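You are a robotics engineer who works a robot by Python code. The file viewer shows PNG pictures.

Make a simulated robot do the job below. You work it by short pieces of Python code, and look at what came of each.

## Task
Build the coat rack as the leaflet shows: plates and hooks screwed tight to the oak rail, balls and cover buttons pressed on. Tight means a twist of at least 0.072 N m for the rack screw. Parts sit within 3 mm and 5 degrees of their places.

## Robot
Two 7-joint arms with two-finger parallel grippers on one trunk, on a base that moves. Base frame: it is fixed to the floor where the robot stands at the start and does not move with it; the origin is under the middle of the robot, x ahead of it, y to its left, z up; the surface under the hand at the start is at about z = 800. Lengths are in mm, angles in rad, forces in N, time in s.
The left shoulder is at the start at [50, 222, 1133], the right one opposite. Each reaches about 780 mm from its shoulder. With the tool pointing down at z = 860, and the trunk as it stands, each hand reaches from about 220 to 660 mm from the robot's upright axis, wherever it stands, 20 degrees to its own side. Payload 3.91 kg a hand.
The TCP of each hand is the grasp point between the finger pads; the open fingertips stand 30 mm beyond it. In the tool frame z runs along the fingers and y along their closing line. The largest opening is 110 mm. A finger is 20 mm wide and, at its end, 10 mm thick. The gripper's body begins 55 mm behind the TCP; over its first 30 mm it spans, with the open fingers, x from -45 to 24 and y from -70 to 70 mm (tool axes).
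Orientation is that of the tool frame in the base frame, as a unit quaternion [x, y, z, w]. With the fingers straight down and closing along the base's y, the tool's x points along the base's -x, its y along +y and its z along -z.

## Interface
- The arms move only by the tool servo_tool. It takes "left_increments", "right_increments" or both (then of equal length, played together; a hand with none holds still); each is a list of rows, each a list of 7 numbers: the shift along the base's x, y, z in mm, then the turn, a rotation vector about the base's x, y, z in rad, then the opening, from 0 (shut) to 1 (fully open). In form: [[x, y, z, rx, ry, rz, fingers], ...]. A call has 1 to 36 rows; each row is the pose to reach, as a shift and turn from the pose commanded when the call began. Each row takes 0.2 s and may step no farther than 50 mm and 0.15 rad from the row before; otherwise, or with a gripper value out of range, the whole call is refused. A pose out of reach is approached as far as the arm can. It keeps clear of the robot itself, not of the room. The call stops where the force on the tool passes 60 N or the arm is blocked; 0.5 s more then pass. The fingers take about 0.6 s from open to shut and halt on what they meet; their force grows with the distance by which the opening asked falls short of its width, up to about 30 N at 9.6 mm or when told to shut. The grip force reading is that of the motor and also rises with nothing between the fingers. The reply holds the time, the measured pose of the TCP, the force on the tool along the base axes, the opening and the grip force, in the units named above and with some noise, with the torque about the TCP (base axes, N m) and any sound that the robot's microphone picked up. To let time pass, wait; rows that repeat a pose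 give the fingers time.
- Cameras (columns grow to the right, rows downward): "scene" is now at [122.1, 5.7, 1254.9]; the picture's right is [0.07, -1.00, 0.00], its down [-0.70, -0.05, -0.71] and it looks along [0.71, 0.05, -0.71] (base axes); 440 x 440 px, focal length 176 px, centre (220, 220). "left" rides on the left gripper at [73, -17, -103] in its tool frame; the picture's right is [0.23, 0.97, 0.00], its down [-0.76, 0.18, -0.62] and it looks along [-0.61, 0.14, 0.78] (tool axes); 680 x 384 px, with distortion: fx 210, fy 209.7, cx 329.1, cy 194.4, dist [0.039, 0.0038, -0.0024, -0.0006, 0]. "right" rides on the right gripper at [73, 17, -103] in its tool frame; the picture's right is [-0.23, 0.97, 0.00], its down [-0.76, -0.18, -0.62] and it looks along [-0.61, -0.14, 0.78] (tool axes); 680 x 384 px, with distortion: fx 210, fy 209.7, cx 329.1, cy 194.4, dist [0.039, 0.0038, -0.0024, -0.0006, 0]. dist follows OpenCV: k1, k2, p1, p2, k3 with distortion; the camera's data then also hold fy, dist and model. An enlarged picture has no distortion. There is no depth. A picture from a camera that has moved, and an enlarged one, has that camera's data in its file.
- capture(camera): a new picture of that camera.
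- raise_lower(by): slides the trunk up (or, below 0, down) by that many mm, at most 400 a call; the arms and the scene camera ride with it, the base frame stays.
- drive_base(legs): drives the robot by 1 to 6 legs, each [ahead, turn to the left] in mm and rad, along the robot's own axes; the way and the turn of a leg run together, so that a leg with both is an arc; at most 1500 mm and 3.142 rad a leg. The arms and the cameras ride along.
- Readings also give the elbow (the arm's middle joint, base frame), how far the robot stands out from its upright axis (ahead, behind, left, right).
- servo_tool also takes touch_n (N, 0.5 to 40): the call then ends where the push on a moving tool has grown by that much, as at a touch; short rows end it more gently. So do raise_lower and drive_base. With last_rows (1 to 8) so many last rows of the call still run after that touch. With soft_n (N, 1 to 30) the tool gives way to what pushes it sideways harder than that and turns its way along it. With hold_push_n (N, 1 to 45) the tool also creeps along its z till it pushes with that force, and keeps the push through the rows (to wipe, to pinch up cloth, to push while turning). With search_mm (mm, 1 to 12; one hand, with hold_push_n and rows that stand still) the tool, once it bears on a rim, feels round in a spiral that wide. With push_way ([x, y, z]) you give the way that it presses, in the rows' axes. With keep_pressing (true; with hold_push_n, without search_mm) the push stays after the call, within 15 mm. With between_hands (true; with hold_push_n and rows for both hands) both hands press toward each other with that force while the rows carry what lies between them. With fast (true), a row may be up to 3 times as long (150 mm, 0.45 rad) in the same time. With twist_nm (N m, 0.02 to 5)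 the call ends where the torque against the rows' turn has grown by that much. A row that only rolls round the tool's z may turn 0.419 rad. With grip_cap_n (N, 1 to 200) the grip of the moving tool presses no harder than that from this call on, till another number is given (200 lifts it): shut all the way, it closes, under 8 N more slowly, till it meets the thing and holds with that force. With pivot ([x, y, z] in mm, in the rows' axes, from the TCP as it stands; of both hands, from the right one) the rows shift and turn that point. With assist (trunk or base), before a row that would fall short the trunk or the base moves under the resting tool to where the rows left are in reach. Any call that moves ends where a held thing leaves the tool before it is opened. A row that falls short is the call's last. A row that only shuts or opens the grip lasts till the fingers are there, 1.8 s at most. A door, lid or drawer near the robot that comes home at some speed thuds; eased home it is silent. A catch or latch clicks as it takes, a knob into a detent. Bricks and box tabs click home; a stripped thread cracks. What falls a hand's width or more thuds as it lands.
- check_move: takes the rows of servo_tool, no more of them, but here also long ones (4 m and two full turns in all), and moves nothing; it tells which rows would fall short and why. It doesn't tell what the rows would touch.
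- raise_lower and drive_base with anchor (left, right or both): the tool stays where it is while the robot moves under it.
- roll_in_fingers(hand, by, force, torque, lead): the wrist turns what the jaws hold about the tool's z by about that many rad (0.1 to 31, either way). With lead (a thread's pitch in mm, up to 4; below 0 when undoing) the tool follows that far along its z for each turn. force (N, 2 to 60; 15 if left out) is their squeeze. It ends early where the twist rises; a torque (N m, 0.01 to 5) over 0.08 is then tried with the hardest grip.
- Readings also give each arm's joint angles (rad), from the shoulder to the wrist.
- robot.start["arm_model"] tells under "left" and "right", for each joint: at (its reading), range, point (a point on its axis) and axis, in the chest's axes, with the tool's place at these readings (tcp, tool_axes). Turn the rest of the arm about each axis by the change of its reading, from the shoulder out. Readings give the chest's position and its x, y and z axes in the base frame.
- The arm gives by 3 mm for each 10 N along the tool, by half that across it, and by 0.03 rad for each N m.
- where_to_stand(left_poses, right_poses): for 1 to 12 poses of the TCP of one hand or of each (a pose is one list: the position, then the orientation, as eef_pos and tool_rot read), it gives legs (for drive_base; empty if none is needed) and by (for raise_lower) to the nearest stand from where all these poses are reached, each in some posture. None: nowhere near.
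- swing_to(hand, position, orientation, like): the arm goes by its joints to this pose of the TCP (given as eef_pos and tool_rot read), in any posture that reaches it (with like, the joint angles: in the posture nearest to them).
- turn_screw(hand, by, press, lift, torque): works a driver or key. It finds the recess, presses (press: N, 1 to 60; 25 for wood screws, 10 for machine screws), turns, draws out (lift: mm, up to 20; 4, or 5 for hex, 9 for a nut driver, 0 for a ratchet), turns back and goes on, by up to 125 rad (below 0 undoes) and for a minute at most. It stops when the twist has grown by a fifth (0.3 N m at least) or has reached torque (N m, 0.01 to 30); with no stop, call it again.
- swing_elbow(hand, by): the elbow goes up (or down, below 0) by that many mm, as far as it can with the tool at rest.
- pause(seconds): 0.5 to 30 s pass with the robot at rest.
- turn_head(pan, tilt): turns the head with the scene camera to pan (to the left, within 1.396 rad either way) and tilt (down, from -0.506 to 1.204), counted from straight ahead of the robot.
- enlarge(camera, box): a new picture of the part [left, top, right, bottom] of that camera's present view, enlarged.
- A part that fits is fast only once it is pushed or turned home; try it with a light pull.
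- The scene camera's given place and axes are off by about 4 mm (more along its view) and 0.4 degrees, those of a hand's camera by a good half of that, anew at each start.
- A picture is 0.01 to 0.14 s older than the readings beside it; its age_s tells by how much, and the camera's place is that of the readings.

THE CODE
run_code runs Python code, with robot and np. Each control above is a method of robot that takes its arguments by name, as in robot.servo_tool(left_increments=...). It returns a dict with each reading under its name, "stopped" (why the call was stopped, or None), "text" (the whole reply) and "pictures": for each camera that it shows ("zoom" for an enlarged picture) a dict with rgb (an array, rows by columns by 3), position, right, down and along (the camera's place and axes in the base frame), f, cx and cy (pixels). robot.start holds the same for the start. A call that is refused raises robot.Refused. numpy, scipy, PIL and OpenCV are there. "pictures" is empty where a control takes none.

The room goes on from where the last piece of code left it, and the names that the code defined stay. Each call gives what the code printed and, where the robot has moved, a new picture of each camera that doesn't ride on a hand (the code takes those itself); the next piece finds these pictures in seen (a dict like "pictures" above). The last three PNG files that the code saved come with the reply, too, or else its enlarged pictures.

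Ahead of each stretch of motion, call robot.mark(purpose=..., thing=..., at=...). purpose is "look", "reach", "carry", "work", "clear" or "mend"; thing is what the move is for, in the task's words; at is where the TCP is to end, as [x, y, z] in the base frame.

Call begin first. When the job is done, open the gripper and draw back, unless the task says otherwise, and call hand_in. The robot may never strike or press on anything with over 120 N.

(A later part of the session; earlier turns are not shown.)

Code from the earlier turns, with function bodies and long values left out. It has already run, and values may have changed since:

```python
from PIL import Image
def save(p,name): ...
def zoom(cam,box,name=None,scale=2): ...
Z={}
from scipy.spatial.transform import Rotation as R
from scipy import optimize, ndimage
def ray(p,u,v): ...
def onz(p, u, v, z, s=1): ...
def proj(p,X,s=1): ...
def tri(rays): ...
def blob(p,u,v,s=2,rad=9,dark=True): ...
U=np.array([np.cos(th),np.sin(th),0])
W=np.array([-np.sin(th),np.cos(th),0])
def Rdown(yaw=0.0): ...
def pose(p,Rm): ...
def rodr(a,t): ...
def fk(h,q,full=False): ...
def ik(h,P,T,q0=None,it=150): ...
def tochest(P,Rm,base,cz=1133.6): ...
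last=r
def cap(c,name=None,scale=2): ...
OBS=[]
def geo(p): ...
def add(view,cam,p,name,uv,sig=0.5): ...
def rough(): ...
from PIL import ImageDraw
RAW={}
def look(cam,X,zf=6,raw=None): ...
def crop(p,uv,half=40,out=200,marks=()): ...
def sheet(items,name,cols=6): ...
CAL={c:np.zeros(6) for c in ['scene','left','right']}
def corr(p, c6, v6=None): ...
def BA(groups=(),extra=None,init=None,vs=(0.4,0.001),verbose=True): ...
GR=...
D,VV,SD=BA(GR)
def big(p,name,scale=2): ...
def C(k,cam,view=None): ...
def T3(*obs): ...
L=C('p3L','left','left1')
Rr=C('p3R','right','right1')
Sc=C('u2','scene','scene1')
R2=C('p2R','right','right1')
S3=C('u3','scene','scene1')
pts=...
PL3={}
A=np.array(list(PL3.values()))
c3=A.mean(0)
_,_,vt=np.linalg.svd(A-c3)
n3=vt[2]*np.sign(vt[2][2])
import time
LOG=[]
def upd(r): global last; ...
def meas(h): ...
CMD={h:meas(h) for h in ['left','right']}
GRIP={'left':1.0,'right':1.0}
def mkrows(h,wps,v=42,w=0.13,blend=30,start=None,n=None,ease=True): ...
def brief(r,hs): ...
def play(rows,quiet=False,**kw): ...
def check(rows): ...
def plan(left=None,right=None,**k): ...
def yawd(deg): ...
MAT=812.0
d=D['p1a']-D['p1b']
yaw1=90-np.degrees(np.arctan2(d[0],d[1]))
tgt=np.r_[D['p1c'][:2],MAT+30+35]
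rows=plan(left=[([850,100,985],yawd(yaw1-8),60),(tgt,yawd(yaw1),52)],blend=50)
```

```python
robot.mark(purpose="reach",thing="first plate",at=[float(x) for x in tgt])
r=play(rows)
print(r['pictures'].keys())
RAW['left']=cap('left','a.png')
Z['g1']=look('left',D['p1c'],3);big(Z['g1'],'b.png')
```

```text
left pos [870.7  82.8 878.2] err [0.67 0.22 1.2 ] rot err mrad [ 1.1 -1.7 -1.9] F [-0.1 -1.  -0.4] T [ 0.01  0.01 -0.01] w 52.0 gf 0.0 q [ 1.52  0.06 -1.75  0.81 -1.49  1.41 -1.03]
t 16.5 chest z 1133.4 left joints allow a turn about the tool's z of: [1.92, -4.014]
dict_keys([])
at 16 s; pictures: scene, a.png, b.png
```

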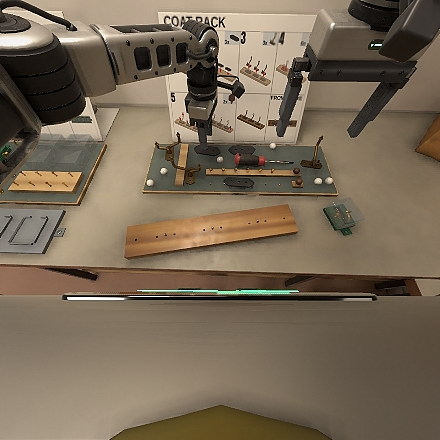

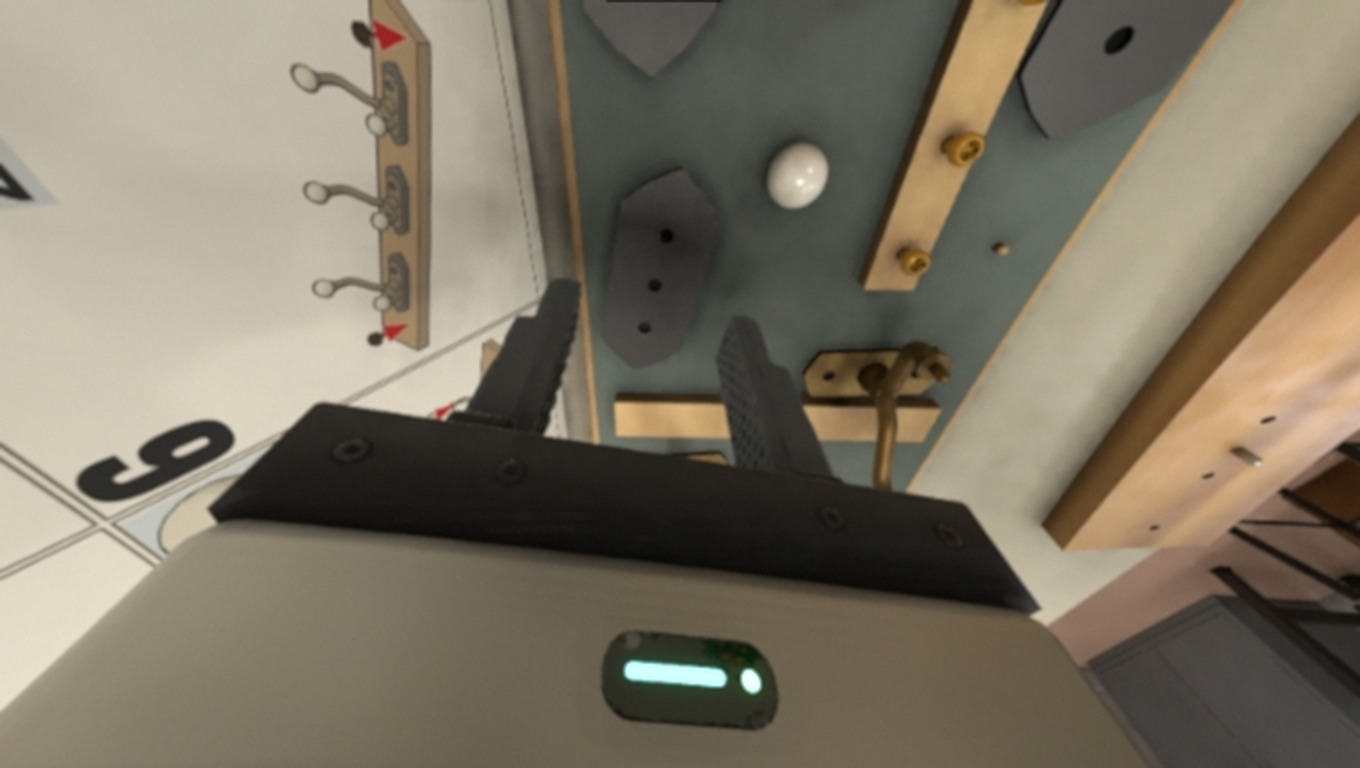

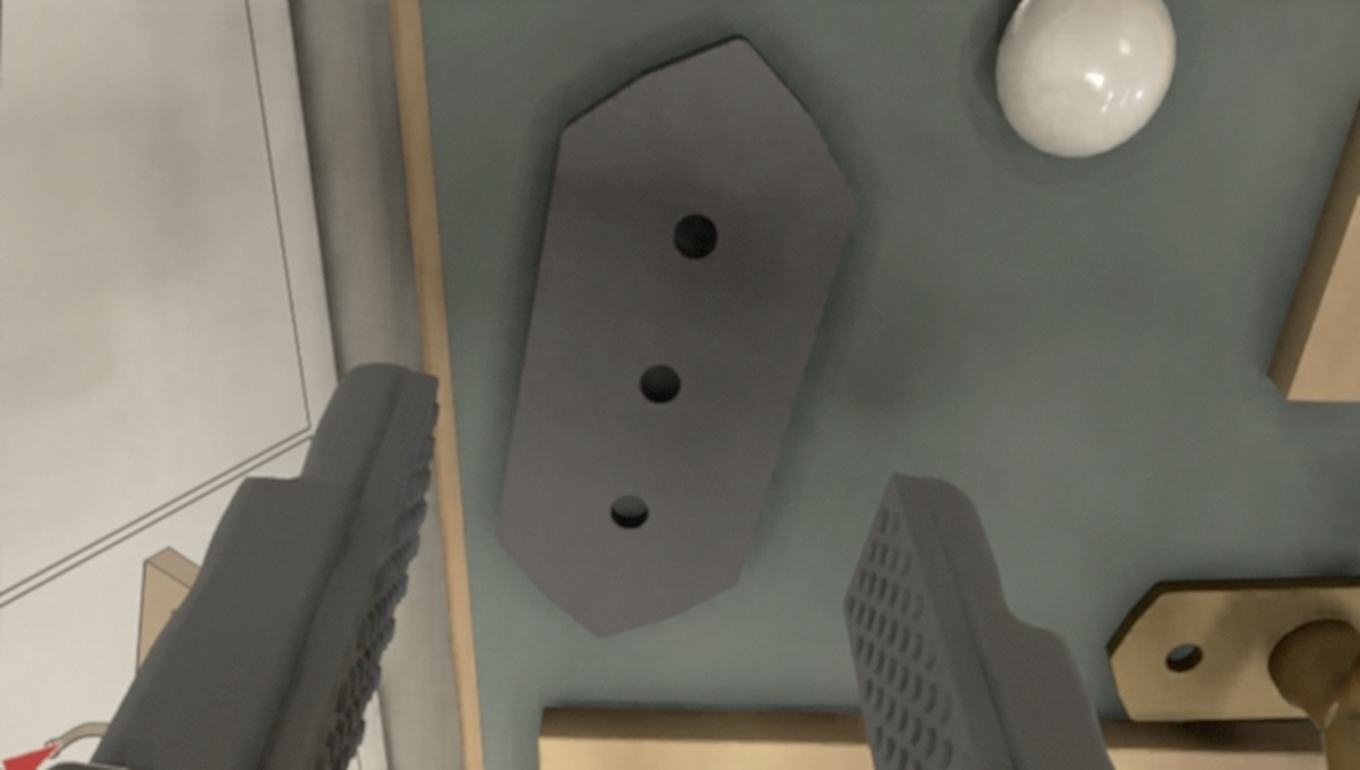

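```python
def projN(p,X):
    X=np.atleast_2d(np.array(X,float))-p['position'];M=np.array([p['right'],p['down'],p['along']]).T
    c=np.linalg.solve(M,X.T).T;xy=c[:,:2]/c[:,2:]
    return xy*[p['f'],p.get('fy',p['f'])]+[p['cx'],p['cy']]
def samp(img,uv):
    uv=np.asarray(uv);sh=uv.shape[:-1];f=uv.reshape(-1,2)
    o=np.stack([ndimage.map_coordinates(img[...,c],[f[:,1]-.5,f[:,0]-.5],order=1,mode='nearest') for c in range(img.shape[2])],-1)
    return o.reshape(*sh,-1)
def circ3(X,r,n=(0,0,1),N=48):
    n=np.array(n,float);n/=np.linalg.norm(n);a=np.cross(n,[0,1,0.1]);a/=np.linalg.norm(a);b=np.cross(n,a)
    t=np.linspace(0,2*np.pi,N,endpoint=False)
    return np.array(X)+r*(np.outer(np.cos(t),a)+np.outer(np.sin(t),b))
def circfit(p,pc,X,r,n=(0,0,1),srch=3.0,sphere=False,sign=1):
    """p picture, pc corrected geometry; returns uv of centre, scale, rms, edge pts. sign 1: outside lighter, -1 darker, 0 any"""
    img=np.sqrt(ndimage.gaussian_filter(np.asarray(p['rgb']).astype(float),(0.8,0.8,0)))
    if sphere:
        n=np.array(X)-pc['position']
    c0=projN(pc,X)[0];E=projN(pc,circ3(X,r,n));T=np.roll(E,-1,0)-np.roll(E,1,0);Nn=np.c_[T[:,1],-T[:,0]];Nn/=np.linalg.norm(Nn,axis=1)[:,None]
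    if (Nn*(E-c0)).sum()<0:Nn=-Nn
    rp=np.linalg.norm(E-c0,axis=1).mean();S=srch*rp/r;dl=max(1.5,min(rp*0.15,3))
    def sc(a,b):
        d=a-b
        return np.linalg.norm(d,axis=-1) if sign==0 else np.linalg.norm(d,axis=-1)*np.sign(d.sum(-1))*sign
    g=np.arange(-S,S+.1,max(1.0,S/25));G=np.stack(np.meshgrid(g,g),-1).reshape(-1,2)
    s=sc(samp(img,G[:,None]+E+dl*Nn),samp(img,G[:,None]+E-dl*Nn));s=(np.sign(s)*np.sqrt(np.abs(s))).mean(1)
    sh=G[s.argmax()];k=1.0
    for rng in [max(3,rp*0.25),max(2,rp*0.12)]:
        Ek=c0+sh+k*(E-c0);tt=np.arange(-rng,rng+.01,0.25)
        Q=Ek[:,None]+tt[None,:,None]*Nn[:,None]
        gr=sc(samp(img,Q+Nn[:,None]),samp(img,Q-Nn[:,None]));off=tt[gr.argmax(1)];wt=np.sqrt(np.clip(gr.max(1),0,np.median(gr.max(1))))
        A=np.c_[Nn,(Nn*(E-c0)).sum(1)];w2=wt.copy()
        for _ in range(6):
            x=np.linalg.lstsq(A*w2[:,None],off*w2,rcond=None)[0];rs=off-A@x;w2=wt/np.sqrt(1+(rs/0.5)**2)
        pts=Ek+off[:,None]*Nn;sh=sh+x[:2];k+=x[2]
    return c0+sh,k,float(np.median(np.abs(rs))),pts,c0,rp
def spot(cam,name,X,r,view=None,zf=6,store=True,sig=0.6,items=None,**kw):
    raw=corr(RAW[cam],CAL[cam]);p=look(cam,X,zf,raw=raw);pc=corr(p,CAL[cam])
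    uv,k,rs,pts,c0,rp=circfit(p,pc,X,r,**kw)
    if items is not None:
        im=crop(p,uv,rp*2.2+6,220,[(c0,'red'),(uv,'lime')]);a=np.asarray(im).astype(float);im=Image.fromarray((255*(a/255)**0.65).astype(np.uint8))
        d=ImageDraw.Draw(im);hf=rp*2.2+6
        for q in pts:
            x,y=(q-uv+hf)*110/hf;d.point([x,y],fill='cyan')
        items.append((im,f'{cam} {name} r={k*r:.2f} e={rs:.2f}'))
    if store and view:add(view,cam,p,name,uv,sig)
    return p,pc,uv,k*r
items=[]
for n in ['p1a','p1c','p1b']:spot('left',n,D[n],2.8,'left2',items=items)
spot('left','h1n',D['h1n'],2.8,'left2',items=items)
spot('left','p3a',D['p3a'],2.8,'left2',items=items,n=n3)
spot('left','b3',D['b3'],11,'left2',zf=4,items=items,sphere=True,sign=-1)
for n in ['E0','A1','A2']:spot('left',n,D[n],2.4,'left2',items=items,srch=4)
sheet(items,'a.png',5)
```

```text
at 16 s; pictures: a.png
```

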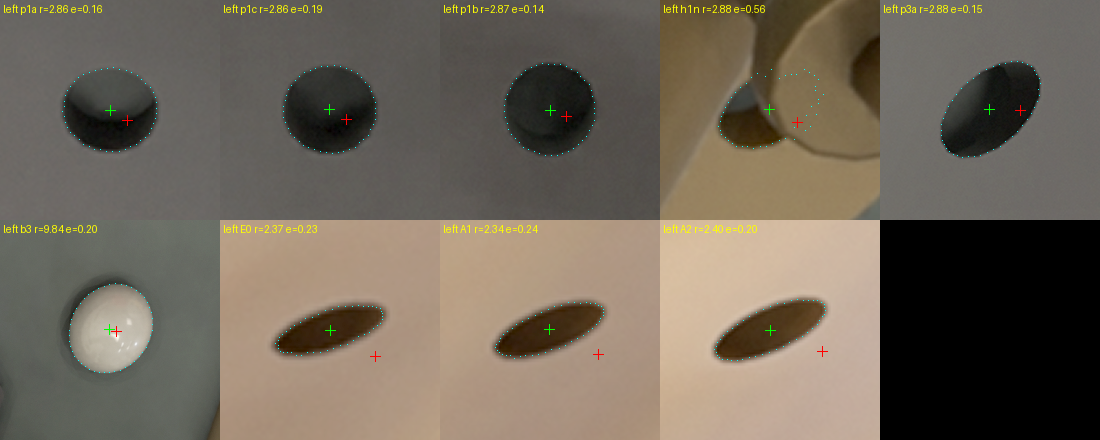

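```python
OBS[:]=[o for o in OBS if not(o[0]=='left2' and o[3]=='h1n') and not(o[3]=='trayFR')]
D,VV,SD=BA(GR)
for v in VV:print(v,VV[v][:3],VV[v][3:]*1000)
for n in ['E0','A1','A2','B1','B2','C1','C2','E1','p1a','p1c','p1b','p2c','p3c','b3','h1n','h1T','s1']:print(n,D[n],SD[n])
def intool(h,X,view=None):
    P,Rm=meas(h);return Rm.inv().apply(np.array(X)-P)
pc=corr(RAW['left'],CAL['left'])
for n in ['p1a','p1c','p1b']:
    o=[o for o in OBS if o[0]=='left2' and o[3]==n][0]
    X=onz(corr(o[2],CAL['left']),*o[4],D[n][2]);print(n,X,intool('left',X))
# finger tip corners in tool frame
pg=corr(Z['g1'],CAL['left']);P,Rm=meas('left')
for uv in [(438,377),(895,474),(843,603),(392,364),(940,480)]:
    print(intool('left',onz(pg,*uv,P[2]-30,2)))
```

```text
scene [-0.79  2.53 13.82] [ 2.47  4.17 -1.16] sd [1.   1.1  1.64] [1.58 1.38 1.28]
left [ 1.97  0.94 -1.26] [5.09 0.41 5.46] sd [0.62 1.   1.43] [1.4  1.21 1.33]
right [-3.05 -0.05 -6.64] [ 0.66 -4.54  0.11] sd [0.96 1.2  1.5 ] [2.01 1.46 1.25]
rms 0.19101082370512598 worst [('scene0', 'h3S', array([-0.3,  0.7])), ('scene0', 'tip', array([ 0.5, -0.5])), ('scene1', 'h3S', array([ 0.2, -0.5])), ('right1', 'h3a', array([0.2, 0.5])), ('scene1', 'tip', array([-0.4,  0.5]))]
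left0 [-0.07 -0.11  0.16] [ 0.41 -0.07  0.01]
left1 [ 0.13  0.01 -0.03] [0.11 0.   0.16]
left2 [ 0.01  0.14 -0.16] [-0.05  0.12  0.33]
right0 [-0.33  0.15  0.  ] [-0.4  -0.51 -0.23]
right1 [ 0.21 -0.15 -0.09] [0.47 0.07 0.24]
scene0 [0.02 0.15 0.01] [ 0.17  0.3  -0.05]
scene1 [-0.04 -0.11  0.05] [-0.07 -0.14  0.01]
E0 [593.56 297.98 819.74] [0.6  0.63 1.48]
A1 [592.28 248.02 819.74] [0.59 0.61 1.48]
A2 [591.24 206.07 819.73] [0.59 0.6  1.48]
B1 [589.35 133.13 819.74] [0.59 0.61 1.48]
B2 [588.3   91.18 819.74] [0.61 0.63 1.48]
C1 [586.47  18.22 819.73] [0.62 0.65 1.48]
C2 [585.42 -23.63 819.74] [0.64 0.67 1.48]
E1 [584.15 -73.52 819.74] [0.66 0.71 1.48]
p1a [878.89 102.61 814.96] [0.55 0.59 1.6 ]
p1c [870.73  83.29 814.96] [0.55 0.59 1.6 ]
p1b [862.57  63.98 814.96] [0.55 0.59 1.6 ]
p2c [852.2  -28.9  814.96] [0.62 0.67 1.6 ]
p3c [721.25  13.55 819.91] [0.58 0.62 1.54]
b3 [814.64  50.63 819.56] [0.56 0.6  1.61]
h1n [753.67 150.89 815.12] [0.55 0.57 1.57]
h1T [780.15 187.15 885.54] [1.32 0.67 1.78]
s1 [773.62  85.84 831.03] [0.99 0.67 1.65]
p1a [878.9  102.46 814.96] [-21.2    0.14  63.28]
p1c [870.75  83.16 814.96] [-0.25  0.17 63.24]
p1b [862.6   63.88 814.96] [20.68  0.19 63.2 ]
[  9.94 -27.27  30.01]
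[ 9.77 26.26 29.95]
[-9.   25.88 29.99]
[ 10.33 -32.4   30.02]
[10.2  31.68 29.95]
at 16 s; pictures: none, as the robot has not moved
```

```python
robot.mark(purpose="reach",thing="first plate",at=[870.7,83.2,841.5])
P,Rm=meas('left');off=P-CMD['left'][0]
def lin(h,d,n,g=None,rv=(0,0,0)):
    g=GRIP[h] if g is None else g/110
    return np.array([np.r_[np.array(d,float)*(i+1)/n,np.array(rv,float)*(i+1)/n,g] for i in range(n)])
dz=845.5-P[2]
rw=np.array([[0,0,z,0,0,0,48/110] for z in list(np.linspace(0,dz,8)[1:])+list(dz-np.arange(1,9)*1.0)])
r=play({'left':rw},touch_n=2.5)
```

```text
left pos [869.5  82.3 843.2] err [0. 0. 0.] rot err mrad [0. 0. 0.] F [-0.1 -0.2  0.7] T [0.01 0.03 0.  ] w 48.1 gf 0.0 q [ 1.45  0.04 -1.76  0.77 -1.51  1.35 -1.05]
t 19.4 chest z 1133.3 left joints allow a turn about the tool's z of: [1.92, -4.014] | stopped in row 12 (left hand): the force on the tool changed by as much as was asked; the commanded pose now lies on the row's line, as far along as the tool got
at 19 s; pictures: scene
```

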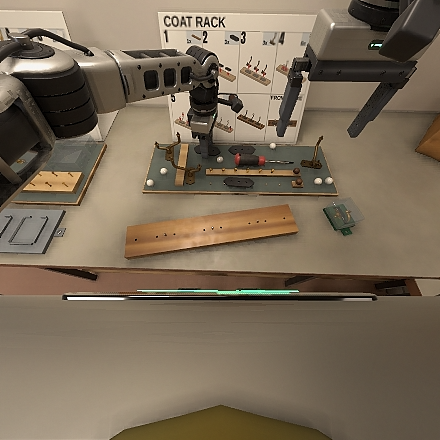

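```python
RAW['left']=cap('left')
Z['g2']=look('left',D['p1c'],3);big(Z['g2'],'a.png')
RAW['scene']=cap('scene')
Z['g2s']=look('scene',D['p1c'],8);big(Z['g2s'],'b.png')
items=[]
for n in ['p1a','p1c','p1b']:spot('left',n,D[n],2.85,'left3',items=items)
sheet(items,'c.png')
D,VV,SD=BA(GR)
print(VV['left3'])
for n in ['p1a','p1c','p1b']:
    o=[o for o in OBS if o[0]=='left3' and o[3]==n][0]
    X=onz(corr(o[2],CAL['left']),*o[4],D[n][2]);print(n,X,intool('left',X))
```

```text
scene [-0.99  2.9  13.42] [ 2.69  3.97 -1.49] sd [0.98 1.09 1.64] [1.57 1.38 1.27]
left [ 2.51  0.55 -1.62] [4.78 0.23 4.96] sd [0.59 0.99 1.43] [1.4  1.2  1.32]
right [-2.91 -0.24 -7.1 ] [ 0.67 -4.33 -0.2 ] sd [0.94 1.2  1.51] [2.   1.46 1.25]
rms 0.20147007983714665 worst [('scene0', 'h3S', array([-0.3,  0.7])), ('scene0', 'tip', array([ 0.5, -0.5])), ('left3', 'p1b', array([ 0.1, -0.5])), ('scene1', 'h3S', array([ 0.2, -0.5])), ('scene1', 'tip', array([-0.4,  0.5]))]
[-0.03 -0.68 -0.41  0.   -0.    0.  ]
p1a [878.5  103.95 815.21] [-23.4    0.14  28.03]
p1c [870.41  84.67 815.21] [-2.49  0.11 27.99]
p1b [862.27  65.39 815.22] [18.44  0.13 27.95]
at 19 s; pictures: a.png, b.png, c.png
```

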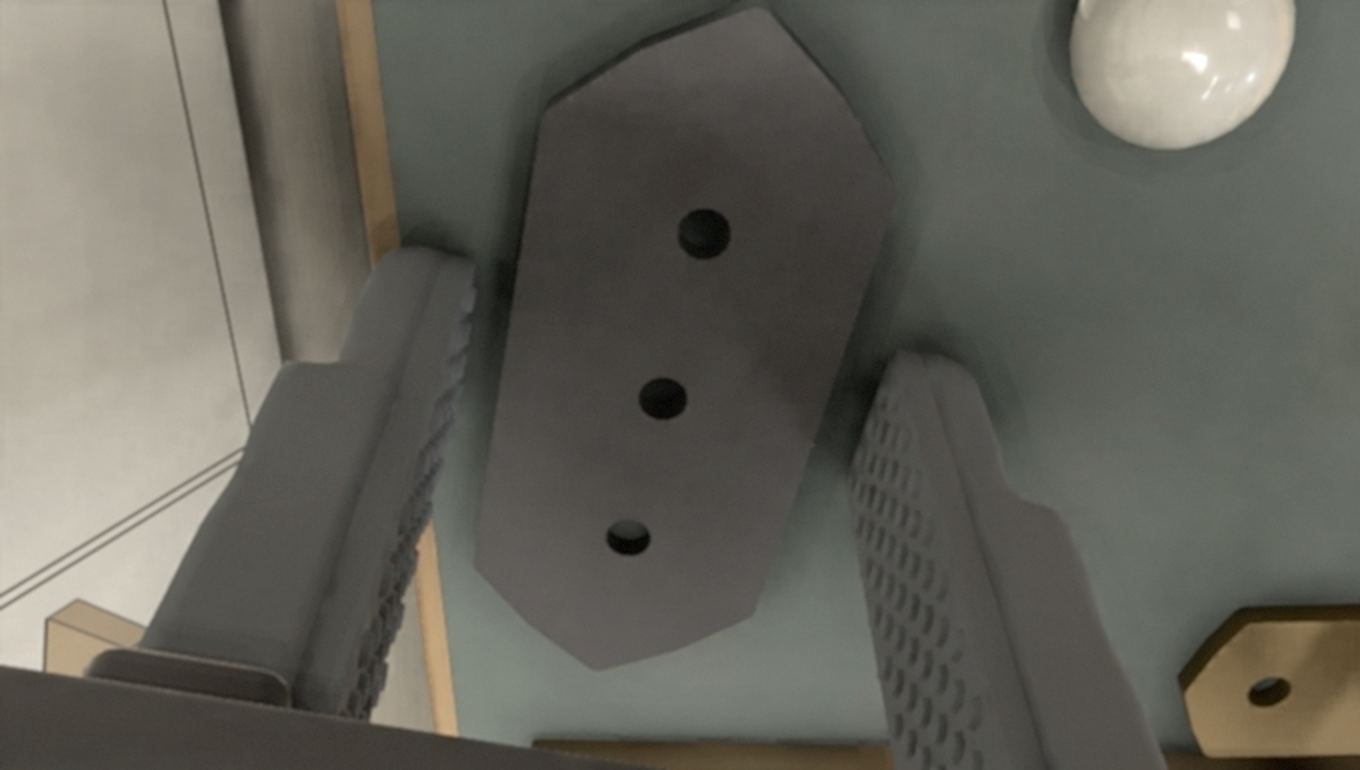

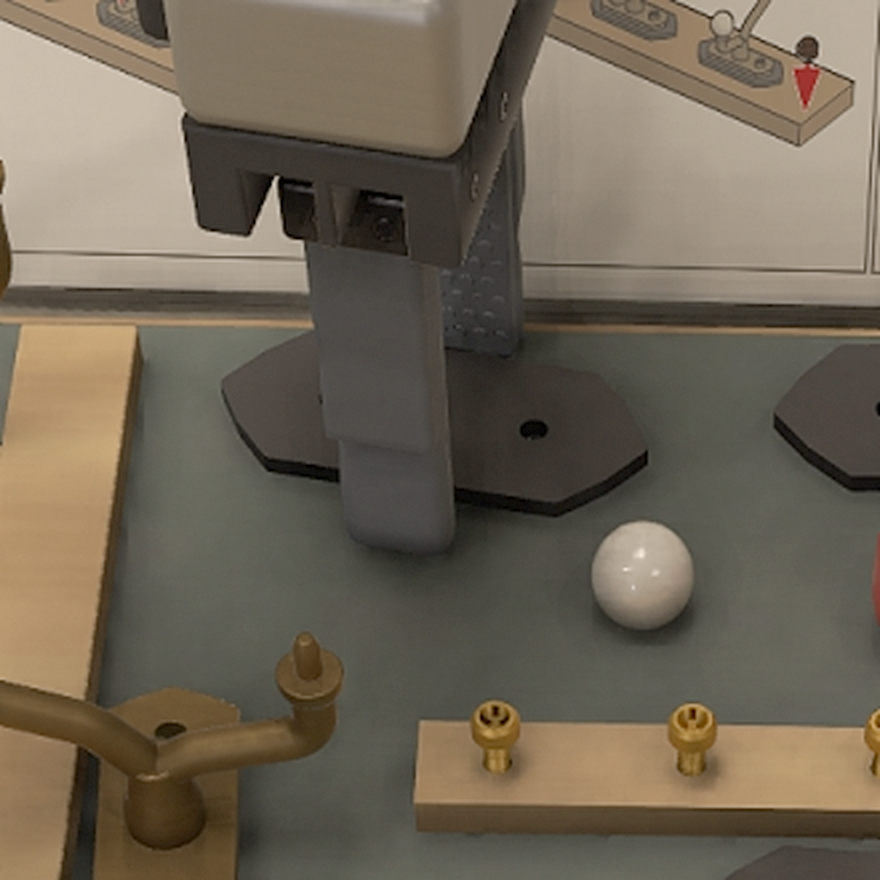

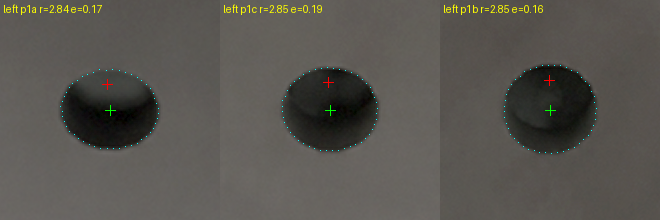

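```python
def play(rows,quiet=False,**kw):
    args={h+'_increments':[[float(x) for x in np.r_[row[:6],np.clip(row[6],0,1)]] for row in rw] for h,rw in rows.items()}
    r=upd(robot.servo_tool(**args,**kw))
    for h,rw in rows.items():
        e=rw[-1];GRIP[h]=float(e[6])
        if r['stopped'] and "row's line" in r['text'] and 'last_rows' not in kw and 'pivot' not in kw:
            K=np.vstack([np.r_[np.zeros(6),rw[0][6]],rw]);t=np.linspace(0,len(K)-1,4000)
            Kd=np.array([np.interp(t,np.arange(len(K)),K[:,j]) for j in range(7)]).T
            e=Kd[np.linalg.norm(Kd[:,:3]-(meas(h)[0]-CMD[h][0]),axis=1).argmin()]
            CMD[h]=(CMD[h][0]+e[:3],R.from_rotvec(e[3:6])*CMD[h][1])
        elif r['stopped'] or any(k in kw for k in ['soft_n','pivot','search_mm']):CMD[h]=meas(h)
        elif 'hold_push_n' in kw:
            c=CMD[h][0]+e[:3];c[2]=meas(h)[0][2];CMD[h]=(c,R.from_rotvec(e[3:6])*CMD[h][1])
        else:CMD[h]=(CMD[h][0]+e[:3],R.from_rotvec(e[3:6])*CMD[h][1])
        LOG.append((r['clock'],h,CMD[h],meas(h),r['stopped']))
    if not quiet:brief(r,rows.keys())
    return r
CMD['left']=(np.r_[tgt[:2],843.2],yawd(yaw1))
robot.mark(purpose="reach",thing="first plate",at=[870,82.6,843.2])
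r=play({'left':np.array([[0,0,0,0,0,0,0.0]])})
RAW['left']=cap('left')
Z['g3']=look('left',D['p1c'],3);big(Z['g3'],'a.png')
```

```text
left pos [869.6  82.4 843.1] err [-0.43 -0.18 -0.1 ] rot err mrad [ 1.1 -1.7 -1.9] F [-0.3  0.   0.3] T [ 0.01  0.01 -0.03] w 37.5 gf 30.3 q [ 1.45  0.04 -1.76  0.77 -1.51  1.35 -1.05]
t 20.3 chest z 1133.4 left joints allow a turn about the tool's z of: [1.92, -4.014]
at 20 s; pictures: scene, a.png
```

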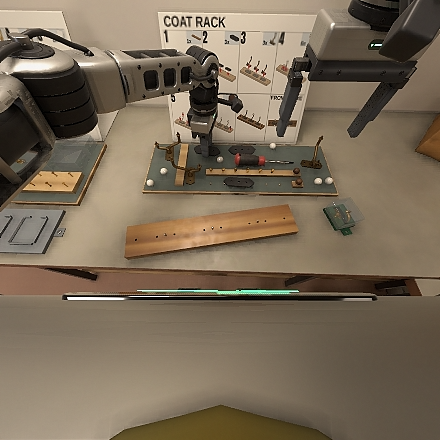

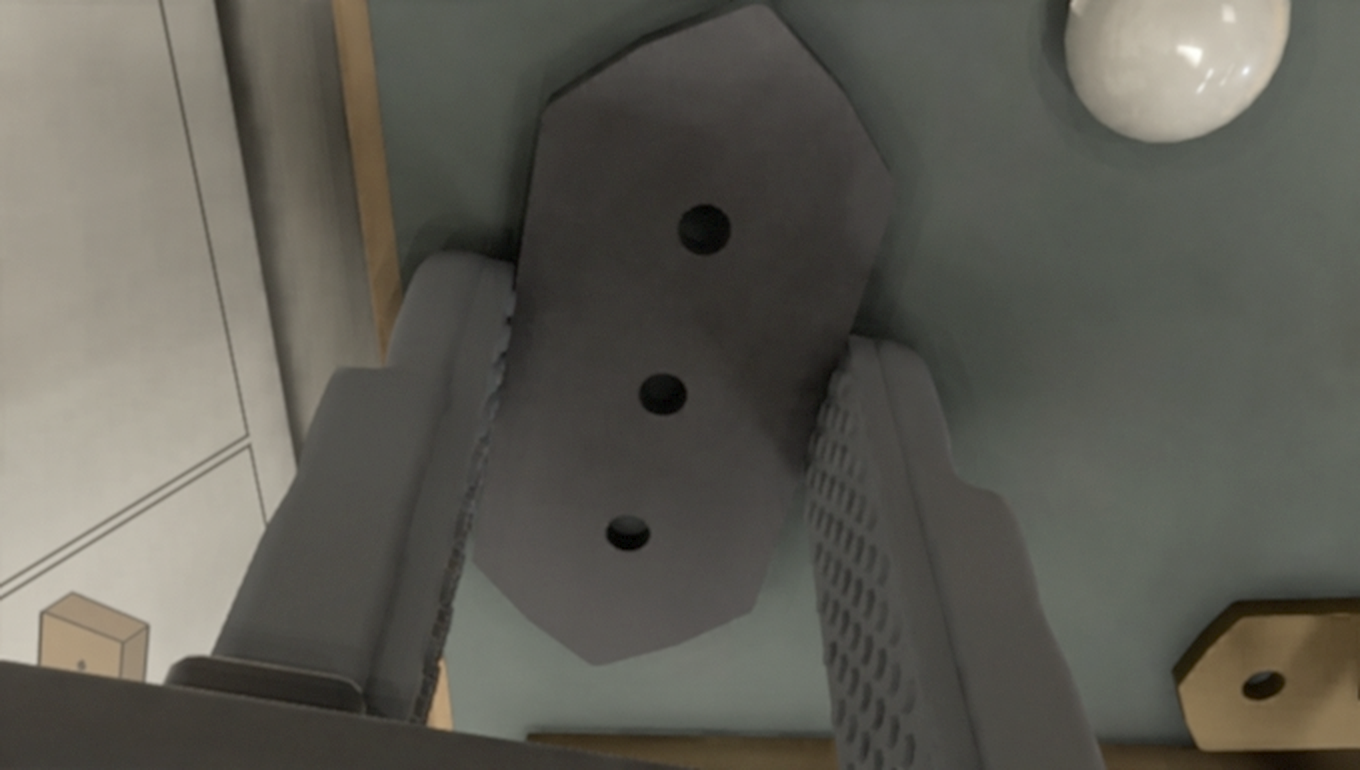

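```python
pinA=(D['A1']+D['A2'])/2;d=D['E0']-D['E1'];ryaw=-np.degrees(np.arctan2(d[0],d[1]));print(pinA,ryaw)
tgt=np.array([pinA[0]+33,pinA[1]-3,876])
rows=plan(left=[([866,84,945],None,None),([690,195,945],yawd(90+ryaw),None),(tgt,None,None)],blend=45)
print(len(rows['left']),check(rows)['text'])
robot.mark(purpose="carry",thing="first plate",at=[float(x) for x in tgt])
r=play(rows)
RAW['left']=cap('left','a.png')
```

```text
[591.29 227.4  819.9 ] -1.4254261094231617
11 every row is in reach
left pos [623.1 222.4 874.6] err [-1.19 -2.   -1.4 ] rot err mrad [-1.4 -1.4 -3.4] F [-0.5  0.8 -0.6] T [ 0.01  0.03 -0.01] w 37.5 gf 29.9 q [ 1.59  0.76 -1.87  2.31 -1.76  1.35  0.16]
t 22.9 chest z 1133.5 left joints allow a turn about the tool's z of: [3.142, -2.793]
at 23 s; pictures: scene, a.png
```

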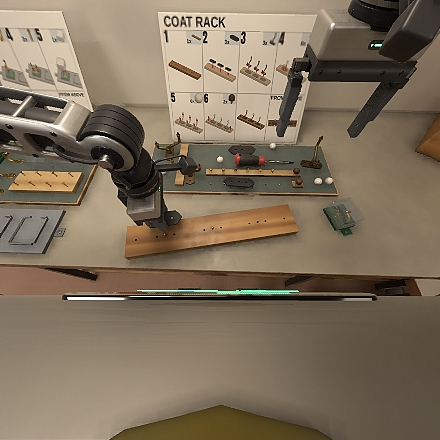

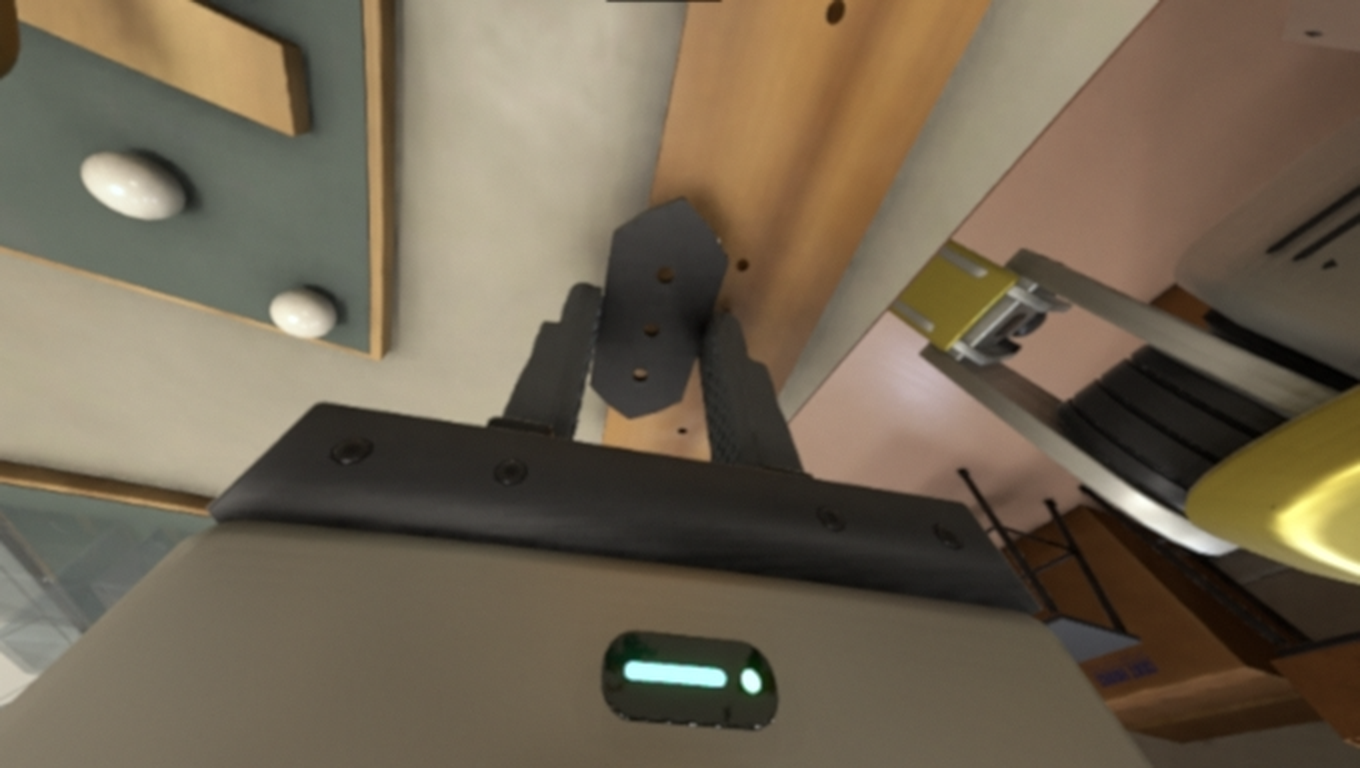

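```python
def toolpt(h,x): P,Rm=meas(h);return P+Rm.apply(x)
items=[]
for n in ['B1','A2','E0']:spot('left',n,D[n],2.38,'left4',items=items,srch=4)
for n in ['b1','b2']:spot('left',n,D[n],10,'left4',zf=3,items=items,sphere=True,sign=-1,sig=1.0)
H={}
for n,x in [('a',-23.0),('c',-2.0),('b',19.0)]:
    H[n]=spot('left',n,toolpt('left',[x,0,28]),2.85,items=items,sign=0,srch=1.5)
sheet(items,'a.png',4)
D,VV,SD=BA(GR,vs=(0.6,0.0015))
print(VV['left4'][:3],VV['left4'][3:]*1000)
def held_plate(h,H,view,L=42.0):
    rs={n:ray(corr(H[n][0],CAL[h],VV[view]),*H[n][2]) for n in H}
    def pts(z):return {n:o+d*(z-o[2])/d[2] for n,(o,d) in rs.items()}
    z=optimize.brentq(lambda z:np.linalg.norm(pts(z)['a']-pts(z)['b'])-L,700,rs['a'][0][2]-50)
    return pts(z)
print('spacing',np.linalg.norm(D['A1']-D['A2']),np.linalg.norm(D['B1']-D['B2']),np.linalg.norm(D['A1']-D['B1']),np.linalg.norm(D['p1a']-D['p1b']))
hp=held_plate('left',H,'left4',np.linalg.norm(D['A1']-D['A2']));print(hp)
pinA=(D['A1']+D['A2'])/2;print('pin',pinA,'delta',pinA-hp['c'])
d=hp['a']-hp['b'];print('plate yaw',-np.degrees(np.arctan2(d[0],d[1])));d=D['E0']-D['E1'];print('rail yaw',-np.degrees(np.arctan2(d[0],d[1])))
```

```text
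scene [-0.84  3.   13.71] [ 2.75  3.59 -1.95] sd [0.99 1.22 1.68] [1.76 1.61 1.53]
left [ 2.43  0.51 -1.39] [4.73 0.52 4.3 ] sd [0.6  1.08 1.43] [1.44 1.37 1.47]
right [-2.88 -0.21 -6.65] [ 0.6  -3.67 -0.67] sd [0.98 1.26 1.57] [2.08 1.7  1.48]
rms 0.18507624961128055 worst [('scene0', 'h3S', array([-0.3,  0.7])), ('right1', 'h3a', array([0.1, 0.5])), ('scene0', 'tip', array([ 0.5, -0.5])), ('scene1', 'h3S', array([ 0.2, -0.5])), ('scene1', 'tip', array([-0.4,  0.5]))]
[ 0.02 -0.05 -0.09] [0.03 0.06 0.03]
spacing 41.9500254254818 41.973941881144356 114.91511730620148 41.89984309781007
{'a': array([623.55, 246.58, 847.77]), 'c': array([622.96, 225.65, 847.77]), 'b': array([622.38, 204.65, 847.77])}
pin [591.31 227.41 819.61] delta [-31.65   1.76 -28.16]
plate yaw -1.6032388432053564
rail yaw -1.3860641552573603
at 23 s; pictures: a.png
```

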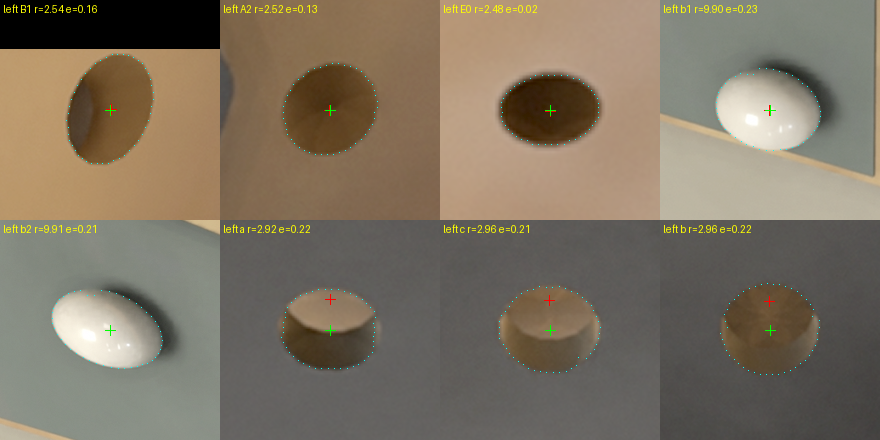

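```python
X,e=T3((C('v1','scene','scene1'),564,429,2),(C('R2','right','right0'),617,474,2),(C('r1','scene','scene0'),433,386,2));print('pin tip',X,e)
RAILZ=D['A1'][2]
dz=(X[2]+3+4)-hp['c'][2];print(dz)
dl=np.array([-31.65,1.76,dz])
c=CMD['left'][0]
rows=plan(left=[(c+dl*[0.8,0.8,0.35],None,None),(c+dl,R.from_euler('z',0.003)*CMD['left'][1],None)],v=12,blend=10)
P0m=meas('left')[0]
robot.mark(purpose="carry",thing="first plate",at=[float(x) for x in P0m+dl])
r=play(rows)
print('moved',meas('left')[0]-P0m,'asked',dl)
RAW['left']=cap('left')
Z['g']=look('left',pinA+[0,8,10],3.5);big(Z['g'],'a.png')
```

```text
pin tip [591.12 227.18 829.17] [0.28, 0.54, 0.33]
-11.599833054990995
left pos [592.6 226.2 863.7] err [-0.04  0.04 -0.7 ] rot err mrad [ 0.   0.  -9.2] F [ 1.   0.  -1.1] T [ 0.04 -0.02 -0.02] w 37.5 gf 29.8 q [ 1.57  0.74 -1.92  2.4  -1.83  1.34  0.28]
t 24.1 chest z 1130.6 left joints allow a turn about the tool's z of: [3.316, -2.793]
moved [-30.5   3.8 -10.9] asked [-31.65   1.76 -11.6 ]
at 24 s; pictures: scene, a.png
```

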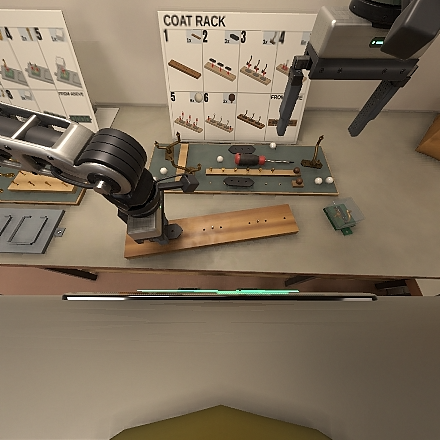

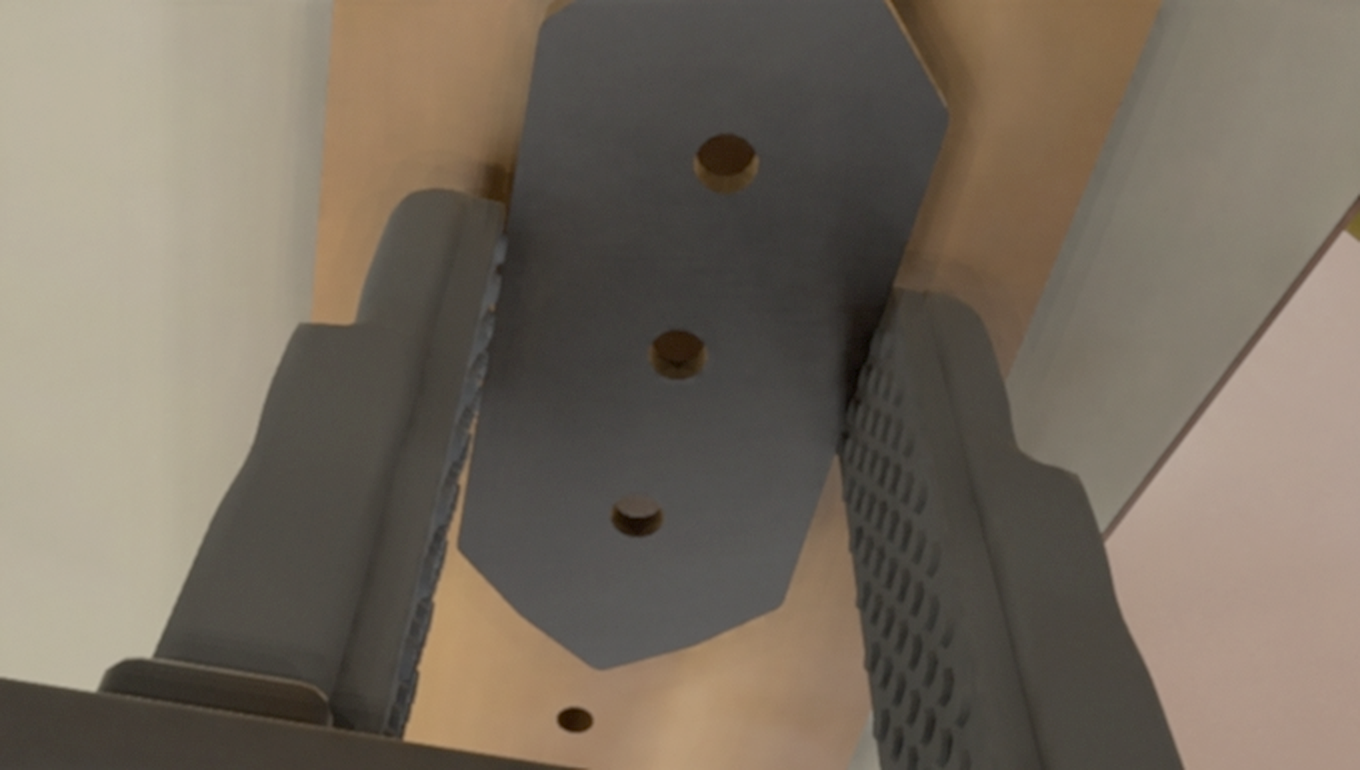

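```python
items=[]
for n in ['E0']:spot('left',n,D[n],2.48,'left5',items=items,srch=3)
for n in ['b1']:spot('left',n,D[n],9.9,'left5',zf=3,items=items,sphere=True,sign=-1,sig=1.0)
H={}
for n,x in [('a',-23.0),('c',-2.0),('b',19.0)]:
    H[n]=spot('left',n,toolpt('left',[x,0,27]),2.88,items=items,sign=0,srch=1.5)
sheet(items,'a.png',5)
t0=time.time();D,VV,SD=BA(GR,vs=(0.6,0.0015),verbose=False);print(time.time()-t0)
print(VV['left5'][:3],VV['left5'][3:]*1000)
hp=held_plate('left',H,'left5',41.95);print(hp,[intool('left',hp[n]) for n in hp])
pinA=(D['A1']+D['A2'])/2;print('pin',pinA,'delta',pinA-hp['c'])
d=hp['a']-hp['b'];print('plate yaw',-np.degrees(np.arctan2(d[0],d[1])));d=D['E0']-D['E1'];print('rail yaw',-np.degrees(np.arctan2(d[0],d[1])))
```

```text
0.8721191883087158
[-0.6   0.38  0.05] [-0.59 -0.6   0.29]
{'a': array([592.19, 248.1 , 837.49]), 'c': array([591.62, 227.15, 837.49]), 'b': array([591.07, 206.16, 837.49])} [array([-21.88,   1.09,  26.21]), array([-0.91,  1.01, 26.21]), array([20.07,  0.91, 26.21])]
pin [591.26 227.07 819.65] delta [ -0.35  -0.08 -17.84]
plate yaw -1.537303824251216
rail yaw -1.3559910431030593
at 24 s; pictures: a.png
```

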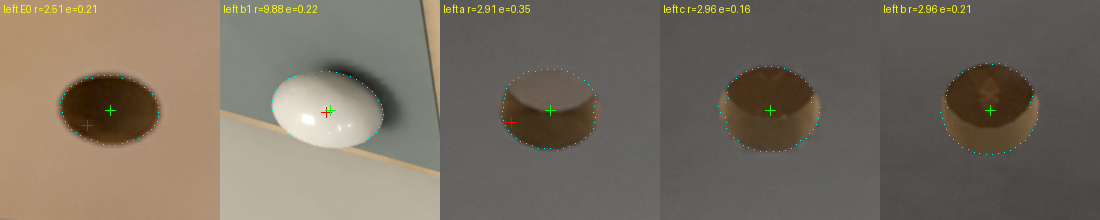

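```python
def down(h,depth,xy=(0,0),fast=2.5,slow=0.8,slowlen=3.0,extra=1.5,rz=0.0,g=None,**kw):
    g=GRIP[h] if g is None else g/110
    n1=max(1,int(np.ceil((depth-slowlen)/fast)))
    zs=list(np.linspace(0,depth-slowlen,n1+1)[1:]);z=depth-slowlen
    while z<depth+extra:z+=slow;zs.append(z)
    rw=np.array([[xy[0],xy[1],-z,0,0,rz,g] for z in zs])
    z0=meas(h)[0][2];c0=CMD[h]
    r=play({h:rw},**kw)
    CMD[h]=(np.r_[c0[0][:2]+xy,CMD[h][0][2]],R.from_euler('z',rz)*c0[1])
    print('went down',round(z0-meas(h)[0][2],2),'of',round(depth,2))
    return r
robot.mark(purpose="carry",thing="first plate",at=[591.3,226,850])
r=down('left',13.84,xy=(-0.3,-0.05),rz=0.002,touch_n=3)
RAW['left']=cap('left')
Z['g']=look('left',pinA+[0,0,4],4);big(Z['g'],'a.png')
```

```text
left pos [592.1 225.7 857.3] err [-0.24 -0.41  0.  ] rot err mrad [-0.  -2.8  0.1] F [-0.7  0.4 -0.4] T [ 0.01  0.01 -0.03] w 37.5 gf 29.8 q [ 1.56  0.74 -1.92  2.4  -1.85  1.34  0.28]
t 25.6 chest z 1130.6 left joints allow a turn about the tool's z of: [3.316, -2.793] | stopped in row 5 (left hand): the force on the tool changed by as much as was asked; the commanded pose now lies on the row's line, as far along as the tool got
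went down 6.4 of 13.84
at 26 s; pictures: scene, a.png
```

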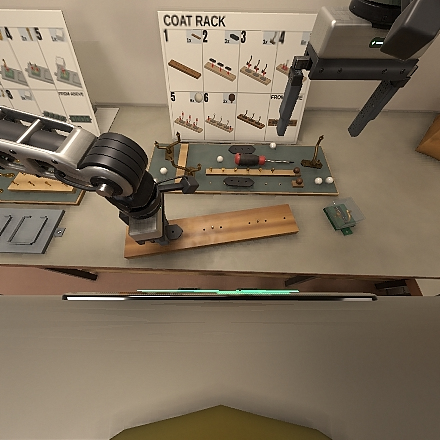

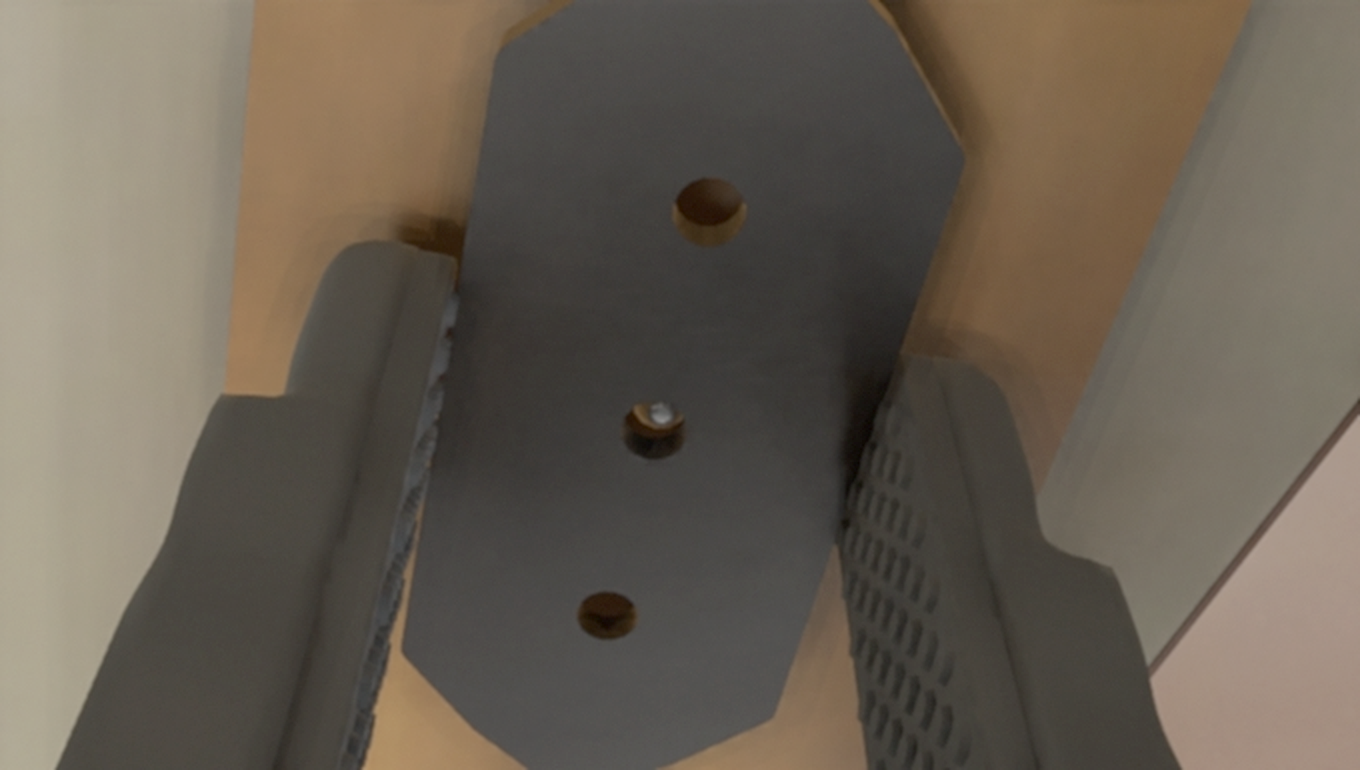

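```python
items=[]
for n in ['E0']:spot('left',n,D[n],2.48,'left6',items=items,srch=3)
for n in ['b1']:spot('left',n,D[n],9.9,'left6',zf=3,items=items,sphere=True,sign=-1,sig=1.0)
H={}
for n,x in [('a',-23.0),('c',-2.0),('b',19.0)]:
    H[n]=spot('left',n,toolpt('left',[x,0,27]),2.88,items=items,sign=0,srch=1.5)
sheet(items,'a.png',5)
D,VV,SD=BA(GR,vs=(0.6,0.0015),verbose=False)
print(VV['left6'][:3],VV['left6'][3:]*1000)
hp=held_plate('left',H,'left6',41.95);print(hp,[intool('left',hp[n]) for n in hp])
pinA=(D['A1']+D['A2'])/2;print('pin',pinA,'delta',pinA-hp['c'])
p=H['c'][0];pc=corr(p,CAL['left'],VV['left6'])
im=crop(p,H['c'][2],45,900);a=np.asarray(im).astype(float);im=Image.fromarray((255*(a/255)**0.6).astype(np.uint8));dr=ImageDraw.Draw(im)
for X,rr,col in [(hp['c'],2.85,'lime'),(hp['c']-[0,0,4],2.85,'cyan'),(pinA+[0,0,9.5],1.0,'red'),(pinA+[0,0,7.5],2.4,'red')]:
    for q in projN(pc,circ3(X,rr)):
        x,y=(q-H['c'][2]+45)*10;dr.ellipse([x-1.5,y-1.5,x+1.5,y+1.5],fill=col)
im.save('b.png')
```

```text
[-0.09  0.23 -0.48] [-0.2  -0.51 -0.15]
{'a': array([592.  , 248.55, 831.79]), 'c': array([591.56, 227.79, 831.79]), 'b': array([591.14, 206.61, 831.79])} [array([-22.84,   0.62,  25.51]), array([-2.08,  0.65, 25.51]), array([19.11,  0.65, 25.51])]
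pin [591.21 227.06 819.64] delta [ -0.35  -0.73 -12.15]
at 26 s; pictures: a.png, b.png
```

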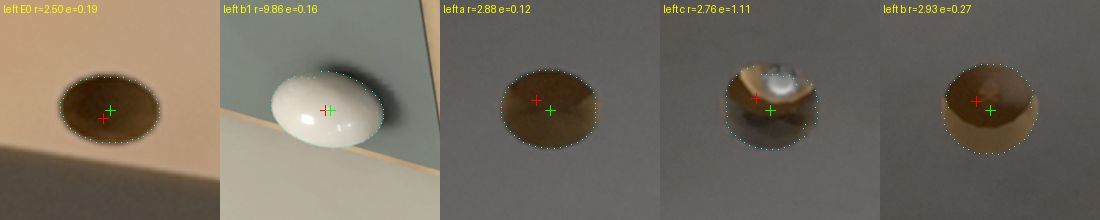

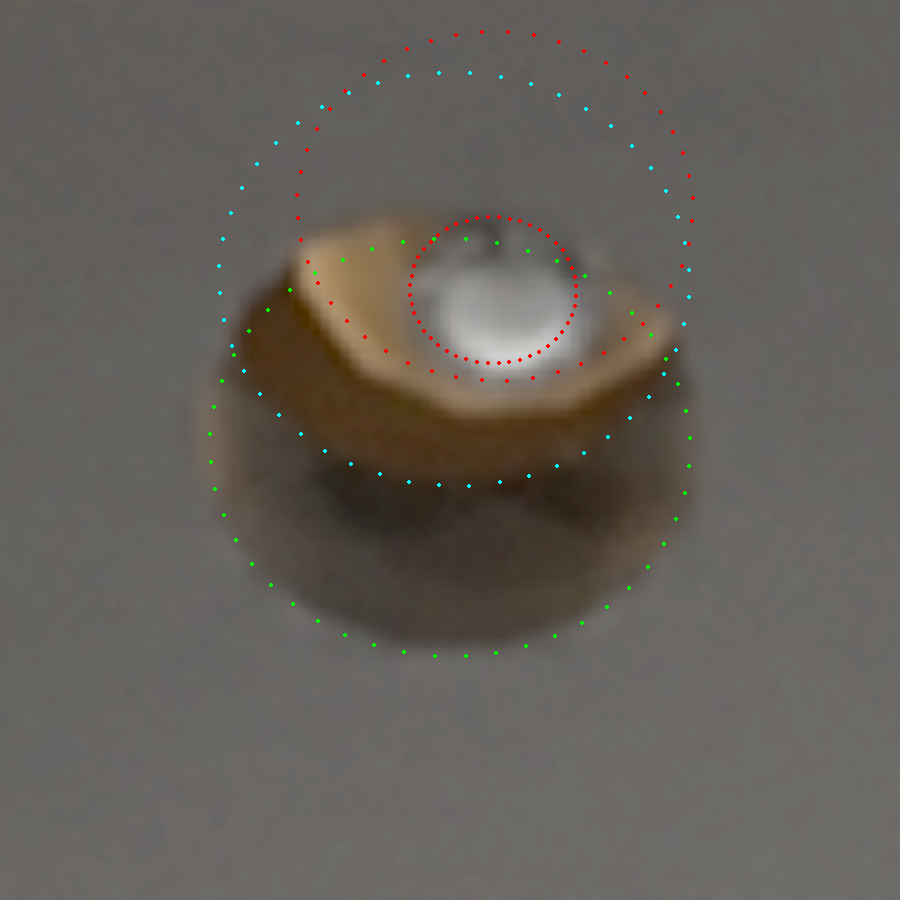

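```python
r=down('left',8.15,xy=(-0.4,-0.55),fast=1.5,touch_n=5)
RAW['left']=cap('left')
Z['g']=look('left',pinA+[0,0,4],4);big(Z['g'],'a.png')
```

```text
left pos [591.4 225.7 850. ] err [-0.54  0.14 -0.  ] rot err mrad [-0.  -2.8  0.1] F [-0.3 -0.1  0.2] T [-0.01  0.01 -0.03] w 37.5 gf 29.9 q [ 1.54  0.73 -1.94  2.38 -1.88  1.33  0.29]
t 28.4 chest z 1130.5 left joints allow a turn about the tool's z of: [3.316, -2.793] | stopped in row 10 (left hand): the force on the tool changed by as much as was asked; the commanded pose now lies on the row's line, as far along as the tool got
went down 7.3 of 8.15
at 28 s; pictures: scene, a.png
```

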